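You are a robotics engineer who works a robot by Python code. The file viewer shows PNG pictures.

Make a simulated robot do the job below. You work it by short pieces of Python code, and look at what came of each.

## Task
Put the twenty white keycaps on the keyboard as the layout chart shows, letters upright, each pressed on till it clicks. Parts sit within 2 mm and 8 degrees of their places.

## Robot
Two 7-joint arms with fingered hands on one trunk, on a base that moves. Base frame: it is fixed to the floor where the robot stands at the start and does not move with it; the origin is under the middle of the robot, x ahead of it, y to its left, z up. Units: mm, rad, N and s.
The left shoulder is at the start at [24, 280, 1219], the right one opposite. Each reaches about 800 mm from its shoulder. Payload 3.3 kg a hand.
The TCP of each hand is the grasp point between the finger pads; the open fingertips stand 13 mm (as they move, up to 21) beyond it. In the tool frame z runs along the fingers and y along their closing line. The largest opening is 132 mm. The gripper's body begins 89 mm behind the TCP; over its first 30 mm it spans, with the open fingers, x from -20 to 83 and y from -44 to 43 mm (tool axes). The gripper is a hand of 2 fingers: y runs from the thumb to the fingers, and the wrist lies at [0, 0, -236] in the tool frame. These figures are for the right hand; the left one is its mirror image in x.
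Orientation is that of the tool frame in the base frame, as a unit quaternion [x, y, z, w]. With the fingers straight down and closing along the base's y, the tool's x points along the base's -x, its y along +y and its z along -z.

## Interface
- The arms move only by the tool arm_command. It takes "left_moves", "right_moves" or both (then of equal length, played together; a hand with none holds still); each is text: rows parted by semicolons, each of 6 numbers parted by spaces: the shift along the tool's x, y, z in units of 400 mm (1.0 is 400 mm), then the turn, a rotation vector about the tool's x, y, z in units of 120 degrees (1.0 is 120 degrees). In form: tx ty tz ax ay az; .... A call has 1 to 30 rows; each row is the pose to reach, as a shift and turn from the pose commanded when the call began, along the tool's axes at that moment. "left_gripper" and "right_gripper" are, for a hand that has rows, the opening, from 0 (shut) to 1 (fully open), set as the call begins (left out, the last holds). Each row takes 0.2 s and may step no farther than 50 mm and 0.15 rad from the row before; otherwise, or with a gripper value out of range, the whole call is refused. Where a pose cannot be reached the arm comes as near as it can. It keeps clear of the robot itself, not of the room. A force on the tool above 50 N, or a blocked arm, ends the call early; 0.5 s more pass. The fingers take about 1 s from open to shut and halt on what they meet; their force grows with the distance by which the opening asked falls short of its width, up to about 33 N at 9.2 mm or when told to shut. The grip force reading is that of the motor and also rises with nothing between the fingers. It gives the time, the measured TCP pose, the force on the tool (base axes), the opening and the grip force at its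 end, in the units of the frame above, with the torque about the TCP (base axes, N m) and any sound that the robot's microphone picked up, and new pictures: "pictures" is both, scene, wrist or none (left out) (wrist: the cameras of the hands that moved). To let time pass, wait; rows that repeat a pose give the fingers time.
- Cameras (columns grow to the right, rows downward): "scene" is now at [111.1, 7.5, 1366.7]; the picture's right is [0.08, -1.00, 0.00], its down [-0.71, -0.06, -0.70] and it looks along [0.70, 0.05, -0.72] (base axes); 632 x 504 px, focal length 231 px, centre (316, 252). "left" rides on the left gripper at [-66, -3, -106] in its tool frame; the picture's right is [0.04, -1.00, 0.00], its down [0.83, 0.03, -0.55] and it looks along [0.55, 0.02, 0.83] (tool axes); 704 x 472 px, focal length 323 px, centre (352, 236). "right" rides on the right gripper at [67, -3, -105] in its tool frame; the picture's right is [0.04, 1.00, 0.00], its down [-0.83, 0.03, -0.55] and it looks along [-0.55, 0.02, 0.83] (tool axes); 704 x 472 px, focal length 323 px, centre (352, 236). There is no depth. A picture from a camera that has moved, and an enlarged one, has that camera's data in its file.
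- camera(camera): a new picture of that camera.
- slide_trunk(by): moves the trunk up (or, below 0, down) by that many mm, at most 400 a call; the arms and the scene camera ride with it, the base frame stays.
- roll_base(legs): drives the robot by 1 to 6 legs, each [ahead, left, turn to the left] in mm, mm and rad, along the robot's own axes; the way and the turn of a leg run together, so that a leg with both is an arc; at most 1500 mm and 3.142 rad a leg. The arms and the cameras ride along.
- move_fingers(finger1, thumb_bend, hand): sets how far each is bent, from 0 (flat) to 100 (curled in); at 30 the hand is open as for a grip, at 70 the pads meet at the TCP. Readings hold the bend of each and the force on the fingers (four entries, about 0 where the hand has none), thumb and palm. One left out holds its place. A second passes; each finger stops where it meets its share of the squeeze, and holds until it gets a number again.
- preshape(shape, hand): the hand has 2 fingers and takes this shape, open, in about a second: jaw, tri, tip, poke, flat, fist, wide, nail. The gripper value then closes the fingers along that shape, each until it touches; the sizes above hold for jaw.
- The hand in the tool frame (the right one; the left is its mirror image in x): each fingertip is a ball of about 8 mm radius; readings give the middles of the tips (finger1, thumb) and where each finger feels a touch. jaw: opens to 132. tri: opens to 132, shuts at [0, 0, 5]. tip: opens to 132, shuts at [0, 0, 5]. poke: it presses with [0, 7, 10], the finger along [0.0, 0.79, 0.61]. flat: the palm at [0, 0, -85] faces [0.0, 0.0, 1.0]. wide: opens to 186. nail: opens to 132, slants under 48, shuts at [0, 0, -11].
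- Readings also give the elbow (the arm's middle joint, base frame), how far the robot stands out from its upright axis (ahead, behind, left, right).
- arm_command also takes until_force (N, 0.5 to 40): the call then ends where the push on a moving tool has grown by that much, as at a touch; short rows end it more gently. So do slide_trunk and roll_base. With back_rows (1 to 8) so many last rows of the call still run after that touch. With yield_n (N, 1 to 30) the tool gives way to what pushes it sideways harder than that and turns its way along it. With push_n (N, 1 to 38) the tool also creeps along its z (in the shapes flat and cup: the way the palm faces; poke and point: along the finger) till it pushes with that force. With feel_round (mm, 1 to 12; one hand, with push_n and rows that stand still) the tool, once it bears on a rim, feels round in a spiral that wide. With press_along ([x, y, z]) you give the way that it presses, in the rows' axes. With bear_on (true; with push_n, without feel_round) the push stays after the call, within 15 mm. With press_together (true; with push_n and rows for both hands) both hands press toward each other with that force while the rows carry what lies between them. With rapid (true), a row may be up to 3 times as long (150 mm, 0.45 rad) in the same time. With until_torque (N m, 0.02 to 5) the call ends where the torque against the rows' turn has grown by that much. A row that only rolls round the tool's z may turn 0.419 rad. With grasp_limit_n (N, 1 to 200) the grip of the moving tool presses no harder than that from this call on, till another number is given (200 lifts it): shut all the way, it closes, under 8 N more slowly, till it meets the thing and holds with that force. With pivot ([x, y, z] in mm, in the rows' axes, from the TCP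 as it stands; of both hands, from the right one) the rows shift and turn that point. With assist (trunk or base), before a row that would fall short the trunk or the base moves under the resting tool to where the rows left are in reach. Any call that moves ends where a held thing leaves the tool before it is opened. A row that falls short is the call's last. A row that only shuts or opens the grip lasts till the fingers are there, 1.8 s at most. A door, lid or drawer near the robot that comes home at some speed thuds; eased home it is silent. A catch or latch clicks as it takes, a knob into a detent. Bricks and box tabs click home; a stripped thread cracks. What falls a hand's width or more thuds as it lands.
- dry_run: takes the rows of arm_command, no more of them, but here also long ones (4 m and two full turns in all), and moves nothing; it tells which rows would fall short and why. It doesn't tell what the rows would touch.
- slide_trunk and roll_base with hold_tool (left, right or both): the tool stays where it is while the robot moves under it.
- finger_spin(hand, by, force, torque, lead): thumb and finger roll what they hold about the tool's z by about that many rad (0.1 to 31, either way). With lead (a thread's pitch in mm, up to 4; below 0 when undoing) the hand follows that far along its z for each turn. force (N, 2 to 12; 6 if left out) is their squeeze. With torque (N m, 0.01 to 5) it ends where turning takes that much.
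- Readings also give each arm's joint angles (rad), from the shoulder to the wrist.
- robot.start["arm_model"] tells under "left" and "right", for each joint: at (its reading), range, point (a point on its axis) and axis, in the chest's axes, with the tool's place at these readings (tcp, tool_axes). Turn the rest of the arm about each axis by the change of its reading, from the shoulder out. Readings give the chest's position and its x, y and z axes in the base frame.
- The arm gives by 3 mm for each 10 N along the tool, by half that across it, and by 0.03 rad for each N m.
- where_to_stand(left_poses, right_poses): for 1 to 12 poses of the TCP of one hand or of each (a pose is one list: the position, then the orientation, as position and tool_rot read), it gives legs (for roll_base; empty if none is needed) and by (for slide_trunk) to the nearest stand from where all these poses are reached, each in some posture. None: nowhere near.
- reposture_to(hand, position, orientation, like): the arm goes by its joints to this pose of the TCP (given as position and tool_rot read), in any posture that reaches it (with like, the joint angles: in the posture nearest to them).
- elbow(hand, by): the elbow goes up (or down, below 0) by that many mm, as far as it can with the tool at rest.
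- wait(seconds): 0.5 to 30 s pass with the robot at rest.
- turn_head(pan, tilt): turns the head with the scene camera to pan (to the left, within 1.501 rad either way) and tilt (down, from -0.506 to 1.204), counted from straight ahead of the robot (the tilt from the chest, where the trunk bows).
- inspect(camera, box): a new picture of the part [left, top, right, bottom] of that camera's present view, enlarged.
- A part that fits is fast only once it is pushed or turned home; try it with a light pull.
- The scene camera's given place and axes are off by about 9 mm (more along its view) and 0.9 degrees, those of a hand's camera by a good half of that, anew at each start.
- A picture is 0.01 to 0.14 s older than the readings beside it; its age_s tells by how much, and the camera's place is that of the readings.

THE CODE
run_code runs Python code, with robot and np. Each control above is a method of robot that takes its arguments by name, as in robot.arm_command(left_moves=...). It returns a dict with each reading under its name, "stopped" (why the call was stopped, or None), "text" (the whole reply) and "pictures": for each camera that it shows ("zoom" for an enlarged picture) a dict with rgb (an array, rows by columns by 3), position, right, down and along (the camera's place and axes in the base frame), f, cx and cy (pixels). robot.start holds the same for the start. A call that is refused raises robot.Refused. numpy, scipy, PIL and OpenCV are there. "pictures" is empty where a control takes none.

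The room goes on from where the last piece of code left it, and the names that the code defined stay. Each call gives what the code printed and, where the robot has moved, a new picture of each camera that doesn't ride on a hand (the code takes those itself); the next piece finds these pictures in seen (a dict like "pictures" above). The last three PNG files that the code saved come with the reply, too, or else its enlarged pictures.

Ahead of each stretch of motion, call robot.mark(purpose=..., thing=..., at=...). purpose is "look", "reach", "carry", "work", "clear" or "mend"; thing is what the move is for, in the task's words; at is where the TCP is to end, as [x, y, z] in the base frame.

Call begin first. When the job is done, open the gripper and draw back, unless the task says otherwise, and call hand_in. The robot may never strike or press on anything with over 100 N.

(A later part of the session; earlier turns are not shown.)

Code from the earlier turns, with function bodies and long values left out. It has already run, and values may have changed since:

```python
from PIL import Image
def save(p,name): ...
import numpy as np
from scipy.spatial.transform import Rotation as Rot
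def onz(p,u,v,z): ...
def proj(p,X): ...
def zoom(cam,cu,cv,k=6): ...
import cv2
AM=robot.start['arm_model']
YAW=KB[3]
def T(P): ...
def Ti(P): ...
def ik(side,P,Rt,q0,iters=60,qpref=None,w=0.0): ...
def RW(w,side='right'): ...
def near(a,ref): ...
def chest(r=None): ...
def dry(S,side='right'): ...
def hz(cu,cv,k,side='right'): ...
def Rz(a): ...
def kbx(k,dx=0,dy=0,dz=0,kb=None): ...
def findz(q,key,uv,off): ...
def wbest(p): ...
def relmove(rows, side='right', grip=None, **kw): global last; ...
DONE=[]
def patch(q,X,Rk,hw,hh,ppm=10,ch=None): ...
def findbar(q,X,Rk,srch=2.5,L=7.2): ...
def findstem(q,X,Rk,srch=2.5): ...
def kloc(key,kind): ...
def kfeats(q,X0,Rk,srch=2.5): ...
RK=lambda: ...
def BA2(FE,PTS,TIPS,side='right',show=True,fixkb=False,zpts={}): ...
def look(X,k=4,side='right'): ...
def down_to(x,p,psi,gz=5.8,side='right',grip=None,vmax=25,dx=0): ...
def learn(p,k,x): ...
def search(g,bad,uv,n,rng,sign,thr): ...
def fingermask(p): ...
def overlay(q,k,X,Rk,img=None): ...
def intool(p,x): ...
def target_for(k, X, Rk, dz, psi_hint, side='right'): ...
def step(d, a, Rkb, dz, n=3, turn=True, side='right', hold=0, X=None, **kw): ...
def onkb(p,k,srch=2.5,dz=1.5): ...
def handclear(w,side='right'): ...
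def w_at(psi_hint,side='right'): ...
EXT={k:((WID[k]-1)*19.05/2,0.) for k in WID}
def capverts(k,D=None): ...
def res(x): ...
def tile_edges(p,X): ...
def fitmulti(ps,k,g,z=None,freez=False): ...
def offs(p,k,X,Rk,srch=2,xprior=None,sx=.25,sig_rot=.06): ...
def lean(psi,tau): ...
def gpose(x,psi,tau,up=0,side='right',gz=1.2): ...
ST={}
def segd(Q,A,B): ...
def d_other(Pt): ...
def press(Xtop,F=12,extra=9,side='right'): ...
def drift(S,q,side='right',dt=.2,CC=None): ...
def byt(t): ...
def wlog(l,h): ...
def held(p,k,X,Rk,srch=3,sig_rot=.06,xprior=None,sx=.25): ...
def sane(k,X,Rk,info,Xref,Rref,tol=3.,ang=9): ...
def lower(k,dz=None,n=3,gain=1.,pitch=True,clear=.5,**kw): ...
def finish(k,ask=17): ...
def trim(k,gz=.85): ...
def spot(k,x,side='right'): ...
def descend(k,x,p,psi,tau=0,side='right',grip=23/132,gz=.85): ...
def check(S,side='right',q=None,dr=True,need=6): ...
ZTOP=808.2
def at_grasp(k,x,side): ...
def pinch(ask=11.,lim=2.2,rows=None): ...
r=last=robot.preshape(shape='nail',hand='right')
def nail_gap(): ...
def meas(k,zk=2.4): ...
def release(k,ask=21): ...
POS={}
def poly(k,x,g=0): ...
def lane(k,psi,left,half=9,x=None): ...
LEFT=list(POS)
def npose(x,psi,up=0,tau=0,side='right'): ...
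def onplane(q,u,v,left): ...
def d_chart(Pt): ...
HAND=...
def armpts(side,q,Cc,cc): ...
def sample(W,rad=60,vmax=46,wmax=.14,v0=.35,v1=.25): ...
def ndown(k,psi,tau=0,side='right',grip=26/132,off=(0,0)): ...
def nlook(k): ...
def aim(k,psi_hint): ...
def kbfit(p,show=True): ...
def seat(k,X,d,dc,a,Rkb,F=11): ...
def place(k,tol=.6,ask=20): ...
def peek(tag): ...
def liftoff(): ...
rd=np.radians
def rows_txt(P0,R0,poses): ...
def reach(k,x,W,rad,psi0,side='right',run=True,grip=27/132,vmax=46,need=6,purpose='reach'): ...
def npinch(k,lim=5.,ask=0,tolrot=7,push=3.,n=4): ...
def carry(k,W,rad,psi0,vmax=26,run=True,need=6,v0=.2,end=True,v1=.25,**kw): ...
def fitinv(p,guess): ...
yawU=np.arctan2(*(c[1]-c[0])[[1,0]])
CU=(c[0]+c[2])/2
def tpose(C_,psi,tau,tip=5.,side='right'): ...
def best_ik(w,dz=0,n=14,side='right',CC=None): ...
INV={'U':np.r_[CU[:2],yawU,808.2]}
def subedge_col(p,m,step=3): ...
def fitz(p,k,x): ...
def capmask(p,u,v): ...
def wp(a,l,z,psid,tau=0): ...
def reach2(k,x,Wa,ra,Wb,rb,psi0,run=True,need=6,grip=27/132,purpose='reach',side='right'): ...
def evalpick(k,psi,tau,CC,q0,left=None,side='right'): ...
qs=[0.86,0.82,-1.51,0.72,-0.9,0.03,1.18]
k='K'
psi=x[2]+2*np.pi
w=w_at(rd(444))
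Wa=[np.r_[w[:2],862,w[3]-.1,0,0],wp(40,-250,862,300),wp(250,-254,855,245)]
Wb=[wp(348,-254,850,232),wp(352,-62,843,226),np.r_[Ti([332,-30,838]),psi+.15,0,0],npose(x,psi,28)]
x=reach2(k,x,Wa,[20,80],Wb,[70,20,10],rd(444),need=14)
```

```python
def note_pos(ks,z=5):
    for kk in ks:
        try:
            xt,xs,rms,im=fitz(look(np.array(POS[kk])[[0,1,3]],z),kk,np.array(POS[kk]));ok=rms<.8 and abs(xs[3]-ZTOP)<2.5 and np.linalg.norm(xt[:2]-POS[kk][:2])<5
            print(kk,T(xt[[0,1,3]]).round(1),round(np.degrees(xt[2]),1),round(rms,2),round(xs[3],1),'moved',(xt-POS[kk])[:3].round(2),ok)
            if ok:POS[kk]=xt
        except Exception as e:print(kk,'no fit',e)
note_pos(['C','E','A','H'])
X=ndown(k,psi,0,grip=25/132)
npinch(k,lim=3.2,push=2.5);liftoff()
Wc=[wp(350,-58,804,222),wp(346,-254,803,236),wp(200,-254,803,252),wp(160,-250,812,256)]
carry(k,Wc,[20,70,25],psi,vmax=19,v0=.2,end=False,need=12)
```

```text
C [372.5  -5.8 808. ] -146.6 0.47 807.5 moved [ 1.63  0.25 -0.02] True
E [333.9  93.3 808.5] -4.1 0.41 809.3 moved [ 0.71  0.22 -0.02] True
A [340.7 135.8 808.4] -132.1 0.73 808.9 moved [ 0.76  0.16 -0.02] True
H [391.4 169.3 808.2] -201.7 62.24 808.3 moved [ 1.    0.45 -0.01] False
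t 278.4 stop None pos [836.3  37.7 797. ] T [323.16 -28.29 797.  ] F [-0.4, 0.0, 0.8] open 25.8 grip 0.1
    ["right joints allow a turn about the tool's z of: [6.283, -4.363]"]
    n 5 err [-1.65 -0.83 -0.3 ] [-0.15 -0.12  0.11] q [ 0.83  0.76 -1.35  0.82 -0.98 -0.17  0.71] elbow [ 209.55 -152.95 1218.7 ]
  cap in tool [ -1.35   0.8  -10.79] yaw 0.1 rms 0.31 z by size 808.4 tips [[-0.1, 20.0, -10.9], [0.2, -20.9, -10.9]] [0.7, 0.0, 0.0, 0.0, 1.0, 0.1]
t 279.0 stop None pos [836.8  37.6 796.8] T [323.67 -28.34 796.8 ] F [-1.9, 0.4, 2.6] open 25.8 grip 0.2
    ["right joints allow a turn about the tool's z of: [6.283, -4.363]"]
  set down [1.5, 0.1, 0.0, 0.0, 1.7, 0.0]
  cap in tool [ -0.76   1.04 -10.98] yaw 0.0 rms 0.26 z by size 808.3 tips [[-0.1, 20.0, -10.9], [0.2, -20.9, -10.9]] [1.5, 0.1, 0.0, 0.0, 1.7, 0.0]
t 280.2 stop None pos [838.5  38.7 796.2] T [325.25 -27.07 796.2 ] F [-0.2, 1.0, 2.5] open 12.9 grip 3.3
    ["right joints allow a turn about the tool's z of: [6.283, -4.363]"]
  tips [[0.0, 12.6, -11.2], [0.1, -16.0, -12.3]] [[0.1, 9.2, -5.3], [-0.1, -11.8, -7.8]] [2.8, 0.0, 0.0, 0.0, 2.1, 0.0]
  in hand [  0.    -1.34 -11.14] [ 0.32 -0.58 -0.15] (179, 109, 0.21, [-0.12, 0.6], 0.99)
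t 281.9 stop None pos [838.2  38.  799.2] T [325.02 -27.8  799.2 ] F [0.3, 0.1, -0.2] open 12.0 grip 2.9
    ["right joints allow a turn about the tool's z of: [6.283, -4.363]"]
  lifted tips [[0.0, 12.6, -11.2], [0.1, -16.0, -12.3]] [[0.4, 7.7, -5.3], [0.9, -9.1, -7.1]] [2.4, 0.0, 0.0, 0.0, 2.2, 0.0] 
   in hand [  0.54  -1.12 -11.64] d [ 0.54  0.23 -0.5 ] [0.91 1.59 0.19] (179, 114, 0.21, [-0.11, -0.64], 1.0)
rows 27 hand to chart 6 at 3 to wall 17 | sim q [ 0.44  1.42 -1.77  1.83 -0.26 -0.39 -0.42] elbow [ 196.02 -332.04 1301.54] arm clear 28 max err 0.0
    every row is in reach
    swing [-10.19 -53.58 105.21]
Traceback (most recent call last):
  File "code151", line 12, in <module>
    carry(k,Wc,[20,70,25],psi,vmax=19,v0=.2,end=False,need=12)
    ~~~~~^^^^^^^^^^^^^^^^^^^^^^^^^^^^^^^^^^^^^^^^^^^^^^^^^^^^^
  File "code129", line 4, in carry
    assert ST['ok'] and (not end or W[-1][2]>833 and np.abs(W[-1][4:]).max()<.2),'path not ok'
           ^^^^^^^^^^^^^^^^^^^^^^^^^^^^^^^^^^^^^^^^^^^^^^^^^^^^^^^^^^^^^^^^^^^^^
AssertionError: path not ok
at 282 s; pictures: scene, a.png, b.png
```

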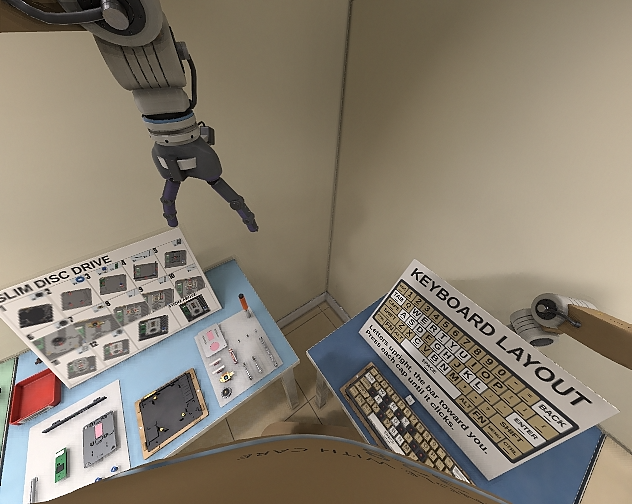

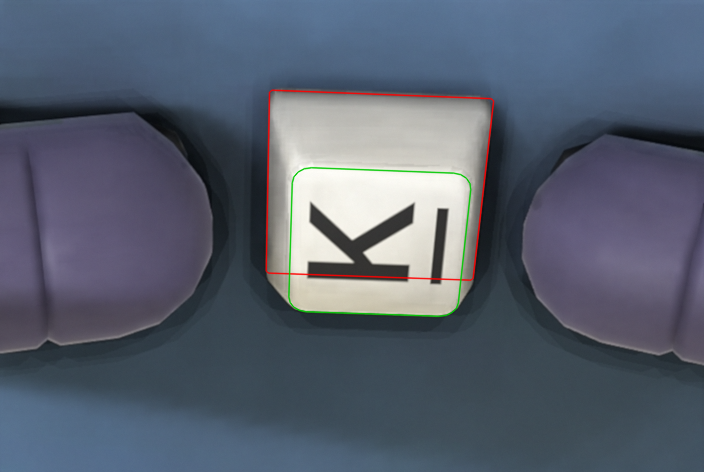

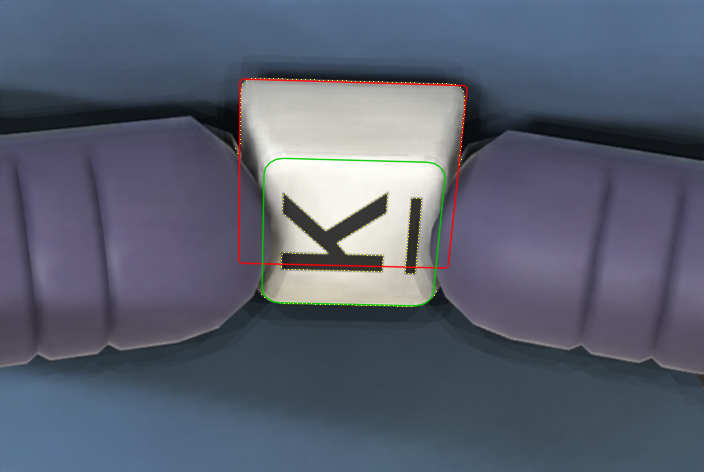

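```python
Wc=[wp(350,-42,805,218),wp(353,-120,804,232),wp(346,-254,803,238),wp(200,-254,803,252),wp(160,-250,812,256)]
carry(k,Wc,[15,30,70,25],psi,vmax=19,v0=.2,end=False,need=12)
```

```text
rows 28 hand to chart 10 at 3 to wall 11 | sim q [ 0.45  1.42 -1.79  1.83 -0.25 -0.39 -0.42] elbow [ 196.29 -331.69 1301.64] arm clear 26 max err 0.0
    every row is in reach
    swing [ -3.6  -54.61 109.73]
Traceback (most recent call last):
  File "code152", line 2, in <module>
    carry(k,Wc,[15,30,70,25],psi,vmax=19,v0=.2,end=False,need=12)
    ~~~~~^^^^^^^^^^^^^^^^^^^^^^^^^^^^^^^^^^^^^^^^^^^^^^^^^^^^^^^^
  File "code129", line 4, in carry
    assert ST['ok'] and (not end or W[-1][2]>833 and np.abs(W[-1][4:]).max()<.2),'path not ok'
           ^^^^^^^^^^^^^^^^^^^^^^^^^^^^^^^^^^^^^^^^^^^^^^^^^^^^^^^^^^^^^^^^^^^^^
AssertionError: path not ok
at 282 s; pictures: scene
```

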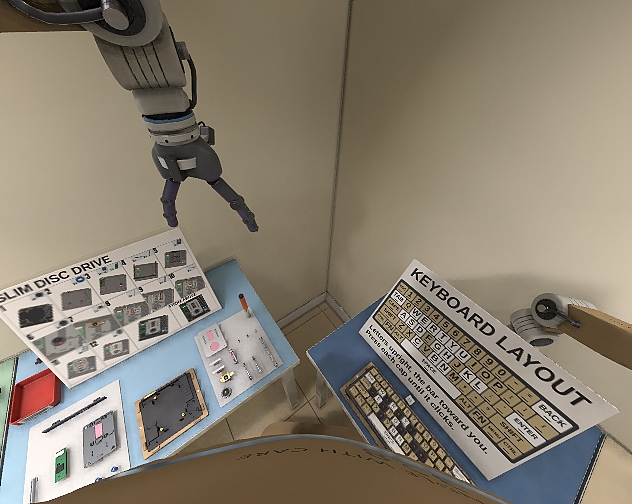

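```python
def capclear(S,skip=(),side='right'):
    pts=[];names=[]
    for kk in LEFT:
        if kk in skip:continue
        P=poly(kk,POS[kk]);P[:,2]=806;pts.append(P);P2=poly(kk,POS[kk],-2);P2[:,2]=808.2;pts.append(P2);names+=[kk]*(2*len(P))
    for kk,xx in INV.items():
        if kk in skip:continue
        P=poly('U',xx);P[:,2]=808.2;pts.append(P);names+=[kk+'(inv)']*len(P)
    if not pts:return 99,None,0
    pts=np.vstack(pts);sp=np.array([[0,s*y,z] for s in(1,-1) for y,z in((0,-10),(14,-11.2),(21,-12),(28,-15),(35,-17),(41,-19))]);rr=np.array([9,9,9,9,10,11]*2);best=(99,None,0)
    B=np.vstack([np.linspace(a,b,4,endpoint=False) for a,b in zip(S[:-1],S[1:])]+[S[-1:]])
    for i,w_ in enumerate(B):
        Q=sp@RW(w_,side).T+w_[:3];D=np.linalg.norm(Q[:,None]-pts[None],axis=2)-rr[:,None];j=np.unravel_index(D.argmin(),D.shape)
        if D[j]<best[0]:best=(round(float(D[j]),1),names[j[1]],i/4)
    return best
w=w_at(psi)
for a1,l1,z1,p1,a2,p2 in((350,-42,806,200,360,205),(352,-45,812,185,364,190),(346,-36,812,182,364,182),(345,-38,806,225,350,245)):
    Wc=[wp(a1,l1,z1,p1),wp(a2,-85,z1,p2),wp(a2-8,-254,803,max(p2,222)),wp(200,-254,803,250),wp(160,-250,812,256)];S=sample([w]+Wc,rad=[15,25,70,25],vmax=19,v0=.2);check(S,dr=False);print(capclear(S,[k]))
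```

```text
rows 26 hand to chart 14 at 2 to wall 19 | sim q [ 0.39  1.42 -1.71  1.83 -0.26 -0.39 -0.42] elbow [ 194.75 -333.67 1301.07] arm clear 18 max err 0.0
(16.3, 'ENTER', 0.0)
rows 26 hand to chart 20 at 2 to wall 18 | sim q [ 0.37  1.42 -1.7   1.83 -0.27 -0.39 -0.43] elbow [ 194.43 -334.07 1300.95] arm clear 13 max err 0.0
(17.1, 'ENTER', 0.0)
rows 26 hand to chart 20 at 3 to wall 18 | sim q [ 0.37  1.42 -1.69  1.83 -0.27 -0.39 -0.43] elbow [ 194.29 -334.25 1300.9 ] arm clear 12 max err 0.0
(16.7, 'ENTER', 0.0)
rows 29 hand to chart 9 at 3 to wall 9 | sim q [ 0.48  1.41 -1.82  1.83 -0.25 -0.39 -0.41] elbow [ 197.03 -330.73 1301.91] arm clear 30 max err 0.0
(15.6, 'ENTER', 0.0)
at 282 s; pictures: none, as the robot has not moved
```

```python
Wc=[wp(351,-44,806,190),wp(361,-85,805,195),wp(352,-254,803,222),wp(200,-254,803,250),wp(160,-250,812,256)]
print(capclear(sample([w]+Wc,rad=[15,25,70,25],vmax=19,v0=.2),[k]))
carry(k,Wc,[15,25,70,25],psi,vmax=19,v0=.2,end=False,need=12)
```

```text
(17.0, 'ENTER', 0.0)
rows 25 hand to chart 16 at 2 to wall 21 | sim q [ 0.38  1.42 -1.7   1.83 -0.27 -0.39 -0.43] elbow [ 194.53 -333.95 1300.99] arm clear 16 max err 0.0
    every row is in reach
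    swing [-29.25 -70.67 115.9 ]
t 288.1 stop None pos [ 652.  -163.5  811.1] T [ 159.69 -246.75  811.1 ] F [-0.1, -0.2, 0.7] open 11.3 grip 3.5
    ["right joints allow a turn about the tool's z of: [3.491, -2.618]"]
    n 25 err [ 0.02  3.26 -0.9 ] [-0.54  0.12 -0.34] q [ 0.31  1.42 -1.64  1.84 -0.25 -0.41 -0.43] elbow [ 191.78 -337.92 1297.2 ]
  tips [[-0.2, 12.2, -10.9], [0.3, -16.2, -11.2]] [[0.3, 7.2, -6.0], [-0.9, -9.4, -7.9]] [2.3, 0.1, 0.1, 0.1, 2.6, 0.1]
  in hand [  0.45  -1.48 -10.45] creep 1.05 [-0.8   0.31  0.01] (178, 105, 0.23, [-0.05, -0.61], 0.99)
at 288 s; pictures: scene, b.png
```

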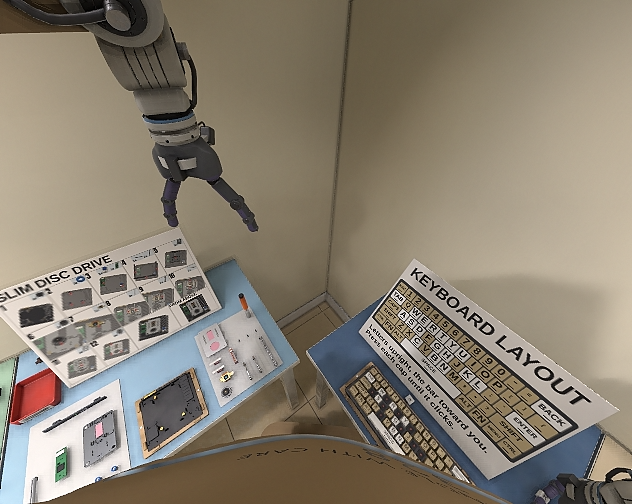

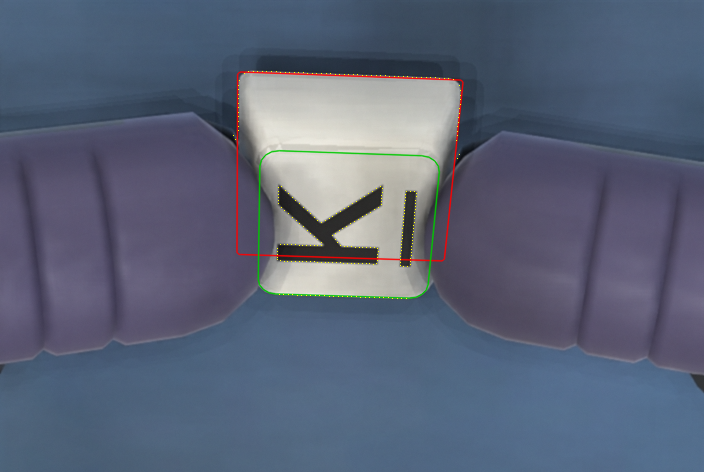

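```python
wt=aim(k,rd(264));print(T(wt[:3]),np.degrees(wt[3:]))
carry(k,[wp(120,-247,824,258),wp(22,-228,842,262),np.r_[wt[:2],846,wt[3:]],wt],[20,70,8],rd(256),vmax=18,v0=.25)
```

```text
[  1.51 -33.22 838.88] [264.69   1.3    0.14]
rows 21 hand to chart 42 at 0 to wall 200 | sim q [ 0.61  0.66 -1.54  2.04 -1.31 -0.93  0.53] elbow [ 170.79 -163.21 1166.79] arm clear 62 max err 0.0
    every row is in reach
    swing [-11.01 159.62 114.77]
t 292.7 stop None pos [515.5  62.9 839.2] T [  1.44 -34.99 839.2 ] F [0.7, 0.6, 0.5] open 11.1 grip 3.5
    ["right joints allow a turn about the tool's z of: [2.443, -3.84]"]
    n 21 err [-0.25 -1.75  0.32] [ 0.36 -0.31  0.3 ] q [ 0.69  0.66 -1.68  2.06 -1.23 -0.92  0.56] elbow [ 179.63 -151.21 1180.4 ]
  tips [[-0.2, 12.2, -10.9], [0.4, -14.5, -12.1]] [[-0.4, 5.6, -9.0], [0.1, -9.1, -7.7]] [2.6, 0.0, 0.0, 0.0, 2.5, 0.0]
  kb feats 15 shift [-1.54  1.41 -0.4 ] [ 0.03 -0.02 -0.01] res 0.07
  in hand [  0.48  -0.88 -10.1 ] creep 0.4 [ 1.18 -0.59 -0.09] (159, 109, 0.21, [-0.07, -0.46], 0.91) 
  from seat (right, back, up) [ 3.17 -0.28 15.9 ] turn [0.9  0.22 0.39]
at 293 s; pictures: scene, b.png
```

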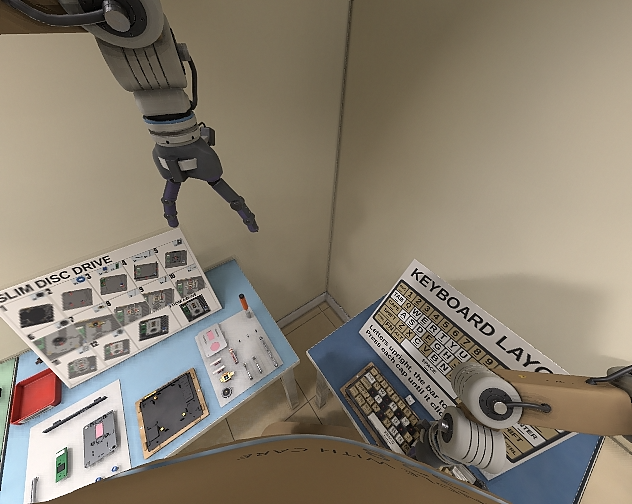

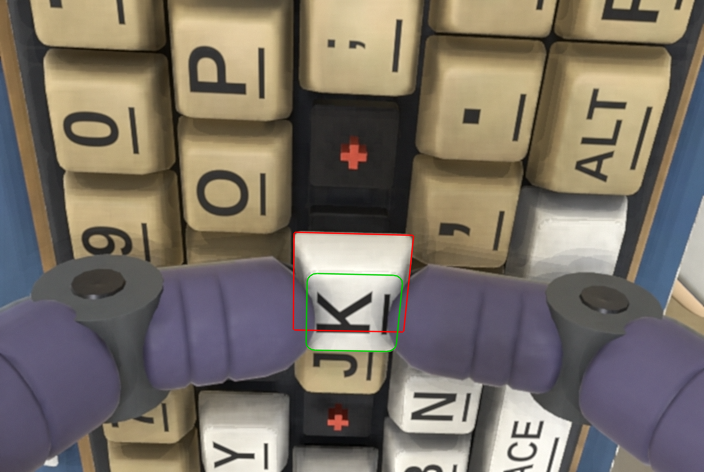

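```python
place(k)
if k in DONE:LEFT.remove(k)
```

```text
aim dz 9.5 shift [-2.28 -0.29  6.44] turn [ 0.01 -0.    0.39]
t 293.3 stop None pos [516.4  65.5 832.7] T [  2.08 -32.31 832.7 ] F [0.2, -0.4, -0.6] open 11.1 grip 3.2
    ["right joints allow a turn about the tool's z of: [2.618, -3.84]"]
  tips [[-0.2, 12.2, -10.9], [0.4, -14.5, -12.1]] [[0.3, 6.0, -8.9], [0.6, -9.4, -7.7]] [2.6, 0.1, 0.1, 0.0, 2.4, 0.1]
  kb feats 16 shift [-1.66  0.04  0.65] [ 0.04  0.17 -0.02] res 0.14
  in hand [  0.49  -0.88 -10.1 ] creep 0.01 [-0.    0.03 -0.02] (159, 109, 0.21, [-0.07, -0.47], 0.93) 
  from seat (right, back, up) [ 0.6  -0.32 10.67] turn [ 1.17  0.67 -0.07]
  aim dz 9.0 shift [-0.56 -0.33  1.72] turn [-0.    0.   -0.07]
t 293.8 stop None pos [516.   66.8 831.1] T [  1.55 -31.05 831.1 ] F [0.5, -0.2, -0.4] open 11.1 grip 3.5
    ["right joints allow a turn about the tool's z of: [2.618, -3.84]"]
  tips [[-0.2, 12.2, -10.9], [0.4, -14.5, -12.1]] [[0.3, 6.0, -8.7], [-0.1, -9.3, -7.8]] [2.6, 0.0, 0.0, 0.0, 2.4, 0.0]
  kb feats 15 shift [-1.03  0.64  0.58] [ 0.06  0.21 -0.03] res 0.15
  in hand [  0.49  -0.88 -10.1 ] creep 0.0 [-0.01  0.01 -0.  ] (159, 109, 0.21, [-0.07, -0.46], 0.93) 
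  from seat (right, back, up) [-0.6  -0.33  9.13] turn [ 1.15  0.75 -0.16]
  aim dz 9.0 shift [ 0.6  -0.33  0.15] turn [-0.    0.   -0.16]
t 294.4 stop None pos [516.2  66.6 831. ] T [  1.77 -31.23 831.  ] F [1.0, 0.1, -1.3] open 11.1 grip 3.8
    ["right joints allow a turn about the tool's z of: [2.618, -3.84]"]
  tips [[-0.2, 12.2, -10.9], [0.4, -14.5, -12.1]] [[-0.1, 6.5, -9.5], [0.3, -8.8, -7.7]] [2.5, 0.0, 0.0, 0.0, 2.4, 0.0]
  kb feats 14 shift [-1.04  0.74  0.8 ] [ 0.01  0.14 -0.31] res 0.05
  in hand [  0.49  -0.88 -10.1 ] creep 0.0 [ 0.  0. -0.] (159, 109, 0.22, [-0.07, -0.46], 0.93) 
  from seat (right, back, up) [-0.86 -0.15  9.14] turn [1.06 0.65 0.05]
  aim dz 9.0 shift [ 0.86 -0.15  0.13] turn [ 0.   -0.    0.05]
t 294.8 stop None pos [516.4  64.4 832.3] T [  2.19 -33.4  832.3 ] F [0.5, 0.6, -1.2] open 11.1 grip 2.7
    ["right joints allow a turn about the tool's z of: [2.618, -3.84]"]
  tips [[-0.2, 12.2, -10.9], [0.4, -14.5, -12.1]] [[0.7, 6.2, -8.9], [-0.4, -8.6, -8.7]] [2.6, 0.0, 0.0, 0.0, 2.4, 0.0]
  kb feats 16 shift [0.08 0.39 0.07] [-0.03  0.21 -0.02] res 0.12
  in hand [  0.48  -0.88 -10.09] creep 0.0 [-0.  0. -0.] (159, 109, 0.22, [-0.07, -0.47], 0.93) 
  from seat (right, back, up) [ 0.18 -0.13  9.77] turn [1.14 0.71 0.36]
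Traceback (most recent call last):
  File "code156", line 1, in <module>
    place(k)
    ~~~~~^^^
  File "code101", line 19, in place
    else:raise RuntimeError('not lined up')
         ^^^^^^^^^^^^^^^^^^^^^^^^^^^^^^^^^^
RuntimeError: not lined up
at 295 s; pictures: scene, b.png
```

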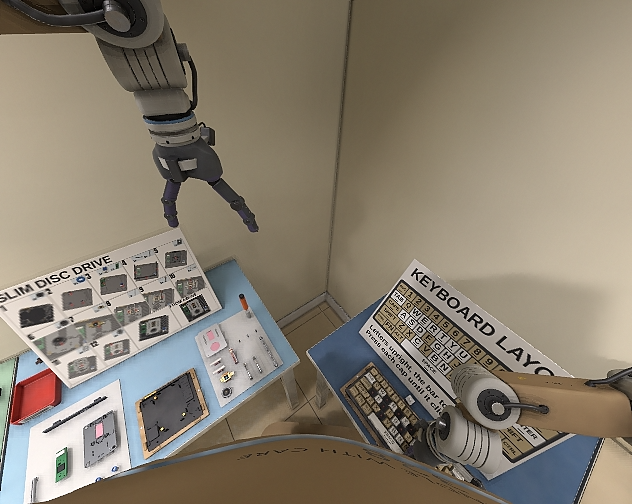

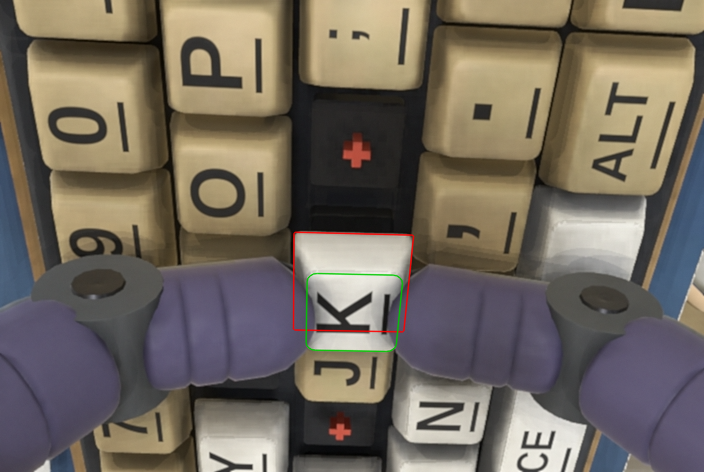

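```python
def place(k,tol=.72,ask=20):
    for i in range(5):
        d=ST['d'];gap=d[2]+nail_gap()-8.2
        if np.abs(d[:2]).max()<tol and .2<gap<2.4 and abs(ST['a'][2])<1.5:break
        assert i<4,'not lined up'
        lower(k,n=3 if gap>4 else 1,clear=1.4 if gap>4 else 1.1,gain=.75 if gap>4 and np.abs(d[:2]).max()>2 else .9)
    print('  gap',round(gap,1));finish(k,ask)
    if k in DONE and k in LEFT:LEFT.remove(k)
place(k)
```

```text
gap 1.9
t 295.8 stop None pos [516.3  64.4 832.3] T [  2.09 -33.41 832.3 ] F [0.0, -0.1, -1.2] open 18.1 grip 0.1
    ["right joints allow a turn about the tool's z of: [2.618, -3.84]"]
  tips [[-0.4, 16.6, -11.0], [-0.7, -17.7, -10.5]] None
  kb feats 16 shift [-0.24  0.37  0.09] [ 0.02  0.1  -0.01] res 0.09
  in tool [ 0.25 -1.37 -1.85] (179, 154, 0.13, [-0.27, -0.29], 0.99) | top from seat [0.14 0.08 1.51] if centred [-0.    0.07  1.28] turn [ 0.22 -0.63  0.28]
t 296.5 stop None pos [515.7  64.5 833.8] T [  1.48 -33.37 833.8 ] F [0.8, 1.1, 0.2] open 18.2 grip 0.1
    ["right joints allow a turn about the tool's z of: [2.618, -3.84]"]
t 299.1 stop stopped in row 8 (right hand): the force on the tool changed by as much as was asked; the commanded pose now lies on the row's line, as far along as the tool got pos [517.3  63.9 828.9] T [  3.13 -33.81 828.9 ] F [-0.2, 0.5, 2.4] open 0.0 grip 15.4
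    ["right joints allow a turn about the tool's z of: [2.793, -3.84]", 'heard: snap', "stopped in row 8 (right hand): the force on the tool changed by as much as was asked; the commanded pose now lies on the row's line, as far along as the tool got"]
  CLICK K 11
at 299 s; pictures: scene, a.png
```

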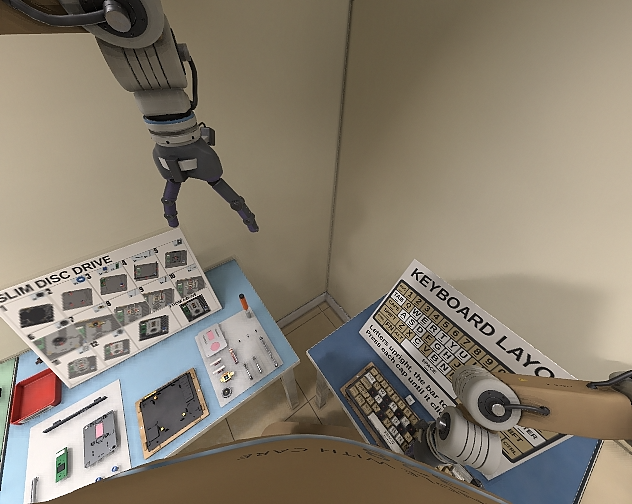

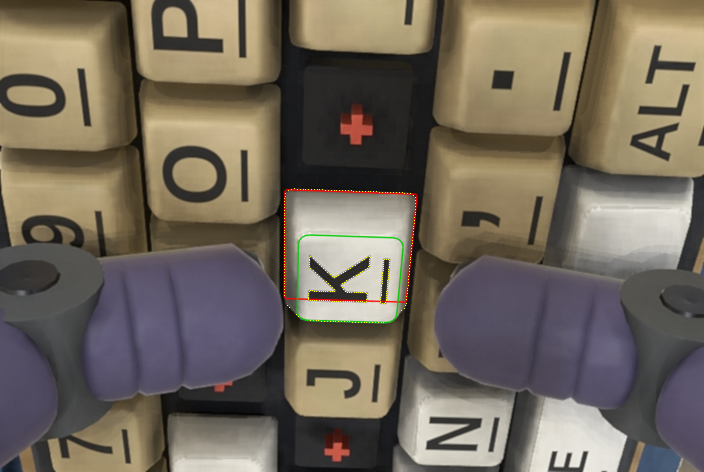

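```python
pl=robot.camera(camera='left')['pictures']['left'];pr=robot.camera(camera='right')['pictures']['right']
def ov(p,name):
    im=np.ascontiguousarray(np.asarray(p['rgb']).astype(np.uint8));bx,by,bh=last['robot x, y, heading']
    def line(P,col):
        P=np.array(P);ok=(P-np.array(p['position']))@np.array(p['along'])>50
        if ok.sum()>1:cv2.polylines(im,[np.round(proj(p,P[ok])).astype(np.int32)],False,col,1,cv2.LINE_AA)
    t=np.linspace(0,2*np.pi,90)
    for z,col in((0,(255,0,0)),(250,(255,255,0))):line(np.c_[bx+289*np.cos(t),by+289*np.sin(t),0*t+z],col)
    for a,l in((-37,273),(-37,-273),(-158,346)):line([Ti([a,l,z]) for z in np.linspace(0,760,9)],(0,255,0))
    Image.fromarray(im).save(name)
ov(pl,'a.png');ov(pr,'b.png');print(last['stands out'],robot.start['stands out'],robot.start['robot x, y, heading'],list(robot.start.keys()))
```

```text
[499.0, 289.0, 427.0, 500.0] [499.0, 280.0, 430.0, 371.0] [-1.4, -0.5, 0.003] ['stopped', 'text', 'time', 'left_position', 'left_tool_rot', 'left_ft_force', 'left_ft_torque', 'left_opening', 'left_finger_force', 'left_shape', 'left_bend', 'left_finger forces', 'left_fingertips', 'left_joint angles', 'left_elbow', 'right_position', 'right_tool_rot', 'right_ft_force', 'right_ft_torque', 'right_opening', 'right_finger_force', 'right_shape', 'right_bend', 'right_finger forces', 'right_fingertips', 'right_joint angles', 'right_elbow', 'trunk travel left (down, up)', 'robot x, y, heading', 'stands out', 'chest position', 'chest axes', 'head pan, tilt', 'pictures', 'arm_model']
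at 299 s; pictures: a.png, b.png
```

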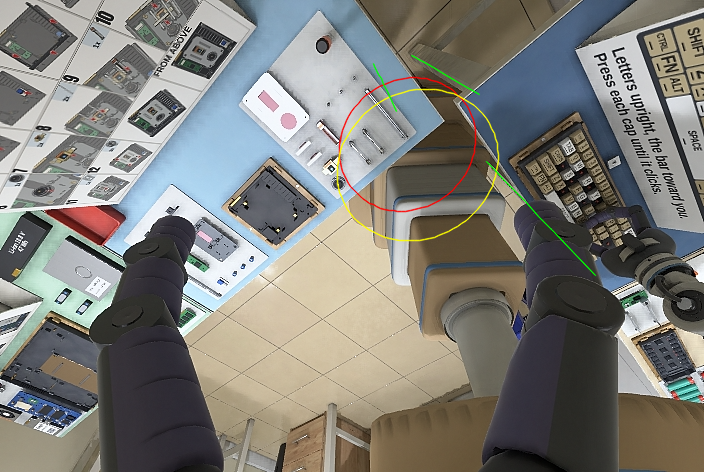

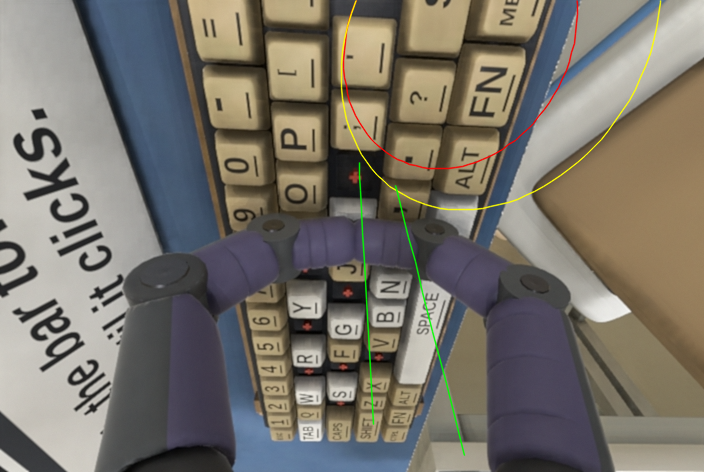

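```python
Zb=zoom('left',440,190,2.0);save(Zb,'a.png');Zc=zoom('left',440,90,4);save(Zc,'b.png');Zd=zoom('left',400,230,4);save(Zd,'c.png')
print(np.array(Zb['position']),T(Zb['position']))
```

```text
[ 439.7  603.9 1354.1] [-127.57  495.85 1354.1 ]
at 299 s; pictures: a.png, b.png, c.png
```

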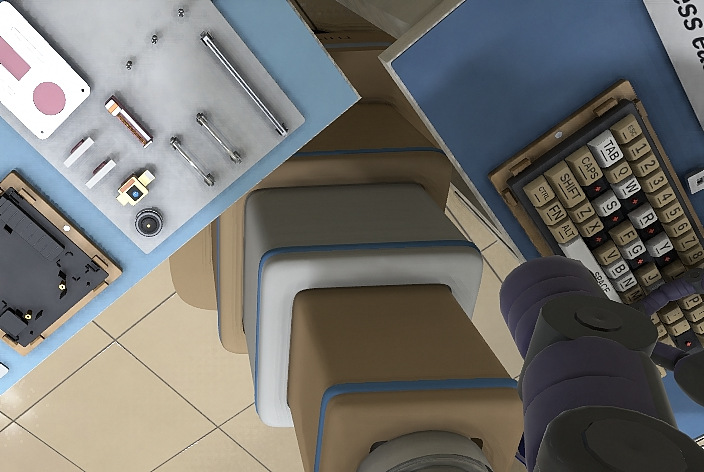

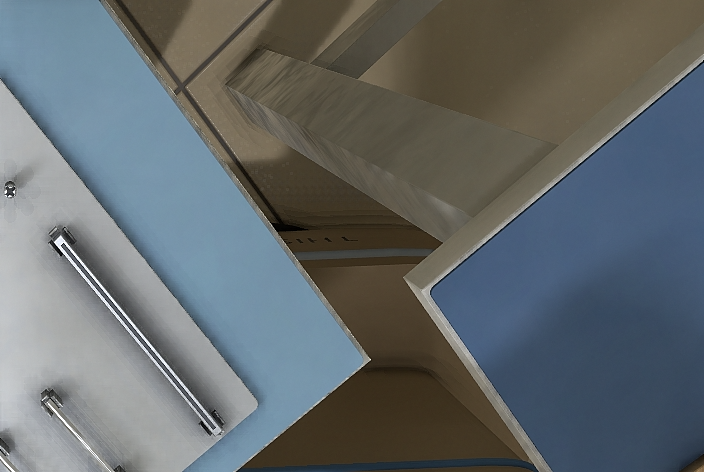

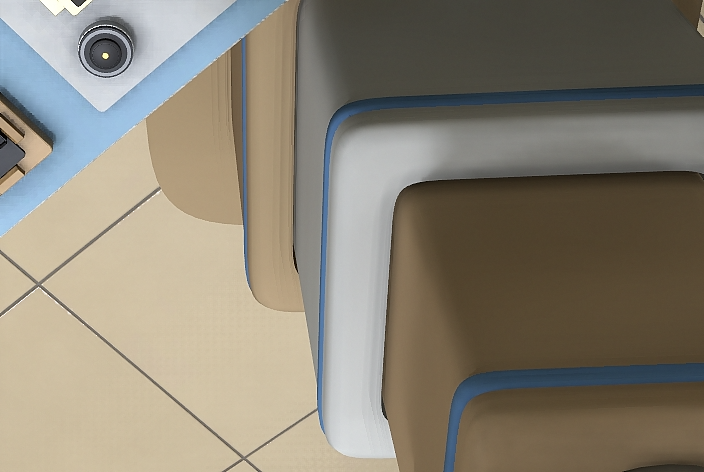

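```python
bx,by,bh=last['robot x, y, heading']
def RB(P):return (Rz(-bh)@(np.array(P)-[bx,by,0])).round()
for z in(100,200,280):print('rear-left',z,[RB(onz(Zd,u,v,z))[:2].tolist() for u,v in((146,120),(150,160),(160,190),(185,214),(215,222),(242,224))])
for z in(0,40,100):print('front low',z,[RB(onz(Zc,u,v,z))[:2].tolist() for u,v in((275,226),(330,226),(385,230),(440,242))])
for z in(150,200,250):print('front stripe',z,[RB(onz(Zc,u,v,z))[:2].tolist() for u,v in((300,254),(370,252),(435,255))])
print('leg foot',[(T(onz(Zc,u,v,0)).round().tolist(),RB(onz(Zc,u,v,0))[:2].tolist()) for u,v in((224,84),(262,45),(242,112))])
print('table corner',T(onz(Zc,403,278,800)),T(onz(Zc,370,360,800)))
for z in(680,740,800):print('grey top',z,[RB(onz(Zb,u,v,z))[:2].tolist() for u,v in((262,252),(478,246),(258,422))])
for z in(950,1000,1050):print('brown top',z,[RB(onz(Zb,u,v,z))[:2].tolist() for u,v in((326,390),(518,381))])
```

```text
rear-left 100 [[-175.0, 256.0], [-224.0, 254.0], [-263.0, 244.0], [-296.0, 217.0], [-308.0, 183.0], [-312.0, 152.0]]
rear-left 200 [[-123.0, 252.0], [-168.0, 251.0], [-204.0, 242.0], [-235.0, 217.0], [-246.0, 186.0], [-249.0, 157.0]]
rear-left 280 [[-81.0, 250.0], [-124.0, 248.0], [-157.0, 240.0], [-185.0, 217.0], [-196.0, 188.0], [-199.0, 161.0]]
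front low 0 [[251.0, -42.0], [249.0, -95.0], [243.0, -149.0], [230.0, -203.0]]
front low 40 [[258.0, -35.0], [256.0, -86.0], [250.0, -138.0], [238.0, -191.0]]
front low 100 [[268.0, -23.0], [266.0, -72.0], [261.0, -122.0], [248.0, -172.0]]
front stripe 150 [[253.0, -37.0], [252.0, -98.0], [247.0, -154.0]]
front stripe 200 [[262.0, -27.0], [261.0, -85.0], [257.0, -139.0]]
front stripe 250 [[272.0, -16.0], [271.0, -72.0], [266.0, -124.0]]
leg foot [([-40.0, 288.0, 0.0], [373.0, 13.0]), ([4.0, 289.0, 0.0], [402.0, -19.0]), ([-41.0, 258.0, 0.0], [350.0, -5.0])]
table corner [-79.36 307.5  800.  ] [-106.98  289.29  800.  ]
grey top 680 [[130.0, 128.0], [127.0, -121.0], [-133.0, 125.0]]
grey top 740 [[161.0, 136.0], [158.0, -91.0], [-79.0, 133.0]]
grey top 800 [[192.0, 143.0], [189.0, -61.0], [-24.0, 141.0]]
brown top 950 [[143.0, 107.0], [146.0, -44.0]]
brown top 1000 [[184.0, 120.0], [187.0, -12.0]]
brown top 1050 [[226.0, 134.0], [228.0, 20.0]]
at 299 s; pictures: none, as the robot has not moved
```

```python
def PQ(w,side='right'):return [float(v) for v in np.r_[w[:3],Rot.from_matrix(RW(w,side)).as_quat()]]
def pk(kk,pd,ta=0):
    x=np.array(POS[kk]);ps=x[2]+np.pi/2*np.round((rd(pd)-x[2])/(np.pi/2));return npose(x,ps,0,rd(ta))
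picks={'C':pk('C',215,7),'ENTER':pk('ENTER',270),'E':pk('E',177),'L':pk('L',180,6),'A':pk('A',229),'H':pk('H',159,7),'D':pk('D',151)}
def legs_to_T(legs):
    p=np.array(last['robot x, y, heading'],float)
    for a,l,t in legs:
        if abs(t)>1e-6:d=np.array([[np.sin(t),np.cos(t)-1],[1-np.cos(t),np.sin(t)]])@[a,l]/t
        else:d=np.array([a,l],float)
        p=np.r_[p[:2]+Rz(p[2])[:2,:2]@d,p[2]+t]
    return T(np.r_[p[:2],0])[:2].round(),round(np.degrees(p[2]-YAW),1)
for names in(['C'],['ENTER','E'],['H','D'],list(picks)):
    for extra in([],[np.r_[kbx('ENTER',dz=4),rd(174),0,0],np.r_[kbx('A',dz=4),rd(264),0,0]]):
        r=robot.where_to_stand(right_poses=[PQ(picks[n]) for n in names]+[PQ(e) for e in extra]);print(names,len(extra),r['text'].split('\n')[0],legs_to_T(r['legs']) if r.get('legs') else None)
```

```text
['C'] 0 legs: [] None
['C'] 2 legs: [[0.0, 0.0, 0.524]] (array([-269.,   -7.]), np.float64(80.2))
['ENTER', 'E'] 0 legs: [] None
['ENTER', 'E'] 2 legs: [[0.0, 0.0, 0.524]] (array([-269.,   -7.]), np.float64(80.2))
['H', 'D'] 0 legs: [[0.0, 0.0, 0.262]] (array([-269.,   -7.]), np.float64(65.2))
['H', 'D'] 2 legs: [[0.0, 0.0, 1.047]] (array([-269.,   -7.]), np.float64(110.1))
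['C', 'ENTER', 'E', 'L', 'A', 'H', 'D'] 0 legs: [[0.0, 0.0, 0.262]] (array([-269.,   -7.]), np.float64(65.2))
['C', 'ENTER', 'E', 'L', 'A', 'H', 'D'] 2 legs: [[-75.0, 75.0, 0.0], [0.0, 0.0, 0.524]] (array([-375.,  -17.]), np.float64(80.2))
at 299 s; pictures: scene
```

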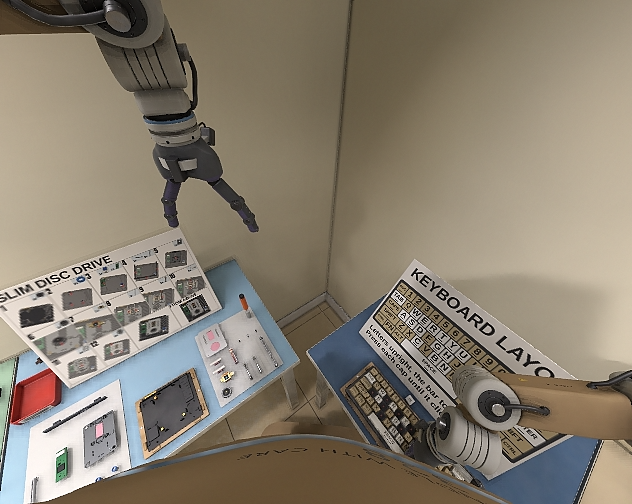

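```python
psU=yawU+np.pi/2;print(np.degrees(psU))
def chain(S,q,CC,side='right',show=True):
    Cc,cc=CC;mn=1e9;me=0;mg=9;Q=[];rg=np.array(AM[side]['range'])
    for w_ in S:
        q,e=ik(side,Cc.T@(w_[:3]-cc),Cc.T@RW(w_,side),q);A,r_,Wp=armpts(side,q,Cc,cc);mn=min(mn,(np.minimum(np.minimum(d_chart(A),d_other(A)),423-A[:,0])-r_).min());me=max(me,e);mg=min(mg,np.minimum(q-rg[:,0],rg[:,1]-q).min())
    hc=np.array([handclear(w_,side) for w_ in S]).min(0);tb=min(min((w_[:3]+RW(w_,side)@np.array(c_))[2]-r_-800 for c_,r_ in HAND[6:]) for w_ in S)
    if show:print('  n',len(S),'q',q,'elbow',T(Wp[3]).round(),'arm',round(mn),'hand',hc.round(),'table',round(tb),'err',round(me,1),'margin',round(mg,2))
    return q
for dz in(-90,-120,-150):
    print(dz);Cc,cc=chest();CC=(Cc,cc+[0,0,dz]);w=w_at(rd(264));w[2]=870
    pre=tpose(CU+[0,0,30],psU,rd(-72));pre_hi=pre.copy();pre_hi[2]-=dz
    q=chain(sample([w,np.r_[Ti([20,-150,930]),rd(215),lean(psU,rd(-25))],pre_hi],rad=60),np.array(last['right_joint angles']),chest())
    pick=tpose(CU,psU,rd(-73));q=chain(sample([pre,pick]),q,CC)
    ax=lambda t:lean(psU,rd(-t))
    def fl(C_,ps,t):
        w_=np.r_[C_,ps,ax(t)];w_[:3]-=RW(w_)@[0,0,5];return w_
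    B=Ti([20,-236,812]);Wf=[fl(CU+[0,0,30],psU+.15,66),fl(Ti([55,-238,858]),psU+np.pi/2,58),fl(B+[0,0,25],psU+np.pi-.1,53),fl(B,psU+np.pi,54)]
    q=chain(sample([pick]+Wf,rad=20,vmax=14),q,CC)
    q=chain(sample([Wf[-1],np.r_[B+[0,0,50],psU+np.pi,0,0],np.r_[B-[0,0,14],psU+np.pi,0,0]]),q,CC)
    for pd in(174,264,354,444):chain(sample([np.r_[B+[0,0,30],psU+np.pi,0,0],np.r_[kbx('U',dz=12),rd(pd),0,0]]),q,CC)
```

```text
174.3517487246389
-90
  n 17 q [ 0.95  0.83 -2.57  0.88 -1.02  1.46  0.59] elbow [ 217. -183. 1233.] arm -13 hand [-13.  61.] table 130 err 24.3 margin 0.0
  n 3 q [ 0.87  0.83 -2.57  0.8  -0.41  1.54  1.13] elbow [ 208. -192. 1129.] arm -38 hand [ 6. 59.] table 11 err 47.8 margin 0.0
  n 26 q [ 1.16  1.21 -2.51  1.62 -0.6   0.69 -2.02] elbow [ 228. -264. 1213.] arm -48 hand [-2. 61.] table 5 err 27.6 margin 0.0
  n 10 q [ 0.75  1.37 -2.53  2.37  0.33 -0.92 -2.37] elbow [ 198. -326. 1213.] arm 0 hand [ 23. 173.] table 13 err 0.0 margin 0.03
  n 25 q [ 1.57  0.3  -2.45  2.34 -0.86 -0.57  2.71] elbow [ 193.    4. 1260.] arm 65 hand [ 45. 314.] table 97 err 21.4 margin 0.0
  n 14 q [ 1.56  0.31 -2.44  2.34 -0.87 -0.57  1.14] elbow [ 195.    2. 1258.] arm 65 hand [ 44. 314.] table 97 err 21.2 margin 0.0
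  n 8 q [ 1.47  0.4  -2.29  2.34 -1.04 -0.58 -0.44] elbow [ 206.  -21. 1234.] arm 62 hand [ 57. 312.] table 97 err 21.2 margin 0.0
  n 14 q [ 1.54  0.33 -2.4   2.34 -0.91 -0.57 -2.01] elbow [ 198.   -4. 1252.] arm 65 hand [ 44. 314.] table 97 err 21.2 margin 0.0
-120
  n 17 q [ 1.03  0.87 -2.57  0.94 -1.29  1.42  0.37] elbow [ 225. -184. 1249.] arm -2 hand [-5. 61.] table 130 err 17.6 margin 0.0
  n 3 q [ 0.95  0.85 -2.57  0.91 -0.82  1.48  0.76] elbow [ 217. -188. 1114.] arm -45 hand [ 6. 59.] table 11 err 38.5 margin 0.0
  n 26 q [ 1.09  1.35 -2.24  1.71 -0.88  0.62 -2.1 ] elbow [ 217. -298. 1197.] arm -48 hand [-2. 61.] table 5 err 22.3 margin 0.0
  n 10 q [-0.86  1.52 -0.79  2.48  0.14 -0.94 -2.42] elbow [ 173. -367. 1214.] arm 0 hand [ 23. 173.] table 13 err 19.7 margin 0.0
  n 25 q [ 1.73  0.21 -2.52  2.44 -0.77 -0.53  2.8 ] elbow [ 179.   21. 1274.] arm 44 hand [ 45. 314.] table 97 err 60.8 margin 0.0
  n 14 q [ 1.64  0.31 -2.39  2.44 -0.94 -0.52  1.24] elbow [ 196.    2. 1252.] arm 44 hand [ 44. 314.] table 97 err 60.7 margin 0.0
  n 8 q [ 1.61  0.35 -2.33  2.44 -1.01 -0.52 -0.33] elbow [ 201.   -6. 1242.] arm 45 hand [ 57. 312.] table 97 err 59.9 margin 0.0
  n 14 q [ 1.63  0.32 -2.37  2.44 -0.96 -0.52 -1.9 ] elbow [ 197.   -0. 1250.] arm 46 hand [ 44. 314.] table 97 err 60.8 margin 0.0
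-150
  n 17 q [ 1.12  0.92 -2.57  1.01 -1.47  1.37  0.25] elbow [ 232. -190. 1268.] arm 11 hand [ 0. 61.] table 130 err 12.4 margin 0.0
  n 3 q [ 1.03  0.86 -2.57  0.94 -1.29  1.42  0.37] elbow [ 224. -183. 1098.] arm -43 hand [ 6. 59.] table 11 err 22.1 margin 0.0
  n 26 q [ 1.35  1.43 -2.41  1.82 -0.96  0.6  -2.09] elbow [ 213. -313. 1189.] arm -42 hand [-2. 61.] table 5 err 16.3 margin 0.0
  n 10 q [ 0.9   1.67 -2.53  2.51  0.09 -0.9  -2.42] elbow [ 168. -375. 1211.] arm 0 hand [ 23. 173.] table 13 err 53.4 margin 0.0
  n 25 q [-1.15  2.57  0.61  2.51 -0.73 -0.35  2.54] elbow [ 225.  -79. 1304.] arm 53 hand [ 45. 314.] table 97 err 109.5 margin 0.0
  n 14 q [ 1.76  0.3  -2.37  2.51 -0.94 -0.44  1.31] elbow [ 192.    4. 1256.] arm 30 hand [ 44. 314.] table 97 err 96.7 margin 0.0
  n 8 q [ 1.78  0.27 -2.4   2.51 -0.89 -0.45 -0.27] elbow [ 188.    8. 1262.] arm 33 hand [ 57. 312.] table 97 err 96.2 margin 0.0
  n 14 q [ 1.83  0.23 -2.47  2.51 -0.81 -0.45 -1.85] elbow [ 179.   17. 1273.] arm 36 hand [ 44. 314.] table 97 err 96.9 margin 0.0
at 299 s; pictures: none, as the robot has not moved
```

```python
ps0=yawU+1.5*np.pi;print(np.degrees(ps0));CC=chest();q0=np.array(last['right_joint angles']);w=w_at(rd(264));w[2]=870
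above=tpose(CU+[0,0,35],ps0,rd(46));pick=tpose(CU+[0,0,1.3],ps0,rd(50))
Sa=sample([w,wp(30,-235,875,320,rd(10)),above],rad=60);q=chain(Sa,q0,CC);qp=chain(sample([above,pick]),q,CC)
for a in(180,230,280,330):
  for t in(78,):
    rel=tpose(Ti([a,-246,816]),ps0,rd(-t));Wf=[tpose(CU+[0,0,18],ps0,rd(47)),tpose(Ti([(91+a)/2,-246,835]),ps0,rd(-15)),tpose(Ti([a-10,-246,832]),ps0,rd(-t+6)),rel]
    Sf=sample([pick]+Wf,rad=20,vmax=16,wmax=.11);print(a,t,drift(np.vstack([pick,Sf]),qp));q=chain(Sf,qp,CC)
    r=dry(np.vstack([w,Sa[::2],pick,Sf[::3],rel]));print('   ',r['text'].split('\n')[0])
```

```text
354.35174872463887
  n 16 q [ 0.63  1.12 -1.73  1.14 -1.04  0.64 -2.38] elbow [ 207. -263. 1246.] arm 3 hand [ -1. 116.] table 55 err 0.0 margin 0.08
  n 3 q [ 0.63  0.82 -1.98  0.66 -1.02  0.97 -2.52] elbow [ 185. -205. 1189.] arm -26 hand [ -3. 105.] table 12 err 0.0 margin 0.42
180 78 [ -792.65 -1112.61  1256.41]
  n 23 q [-0.26  0.13 -1.88  0.04  1.33 -1.14 -2.66] elbow [ -85. -241. 1092.] arm -13 hand [ -2. 109.] table 8 err 73.5 margin 0.0
    right hand would fall short: row 16, 17, 18, 19 (row 16: joint 5, 7 at its end (1 is at the shoulder); short by 6.0 mm and 0.244 rad; another posture of the arm reaches the last pose; with assist the robot looks for a place from which the rows are in reach)
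230 78 [-608.81 -562.43  864.39]
  n 23 q [-0.19  0.24 -1.74  0.17  1.34 -1.01 -2.73] elbow [ -46. -244. 1089.] arm -13 hand [ -2. 108.] table 8 err 50.9 margin 0.0
    right hand would fall short: row 16, 17, 18, 19 (row 16: joint 5, 7 at its end (1 is at the shoulder); short by 4.0 mm and 0.122 rad; another posture of the arm reaches the last pose; with assist the robot looks for a place from which the rows are in reach)
280 78 [-525.26 -269.46  745.54]
  n 23 q [-0.13  0.33 -1.66  0.22  1.26 -0.9  -2.7 ] elbow [ -14. -244. 1090.] arm -13 hand [ -2. 108.] table 8 err 25.8 margin 0.0
    right hand would fall short: row 17, 18, 19 (row 17: joint 5, 7 at its end (1 is at the shoulder); short by 23.0 mm and 0.314 rad; another posture of the arm reaches the last pose; with assist the robot looks for a place from which the rows are in reach)
330 78 [-332.39  104.51  672.95]
  n 23 q [ 0.02  0.5  -1.97  0.41  1.05 -1.14 -2.47] elbow [  45. -251. 1104.] arm -14 hand [ -2. 100.] table 8 err 0.0 margin 0.05
    every row is in reach
at 299 s; pictures: scene
```

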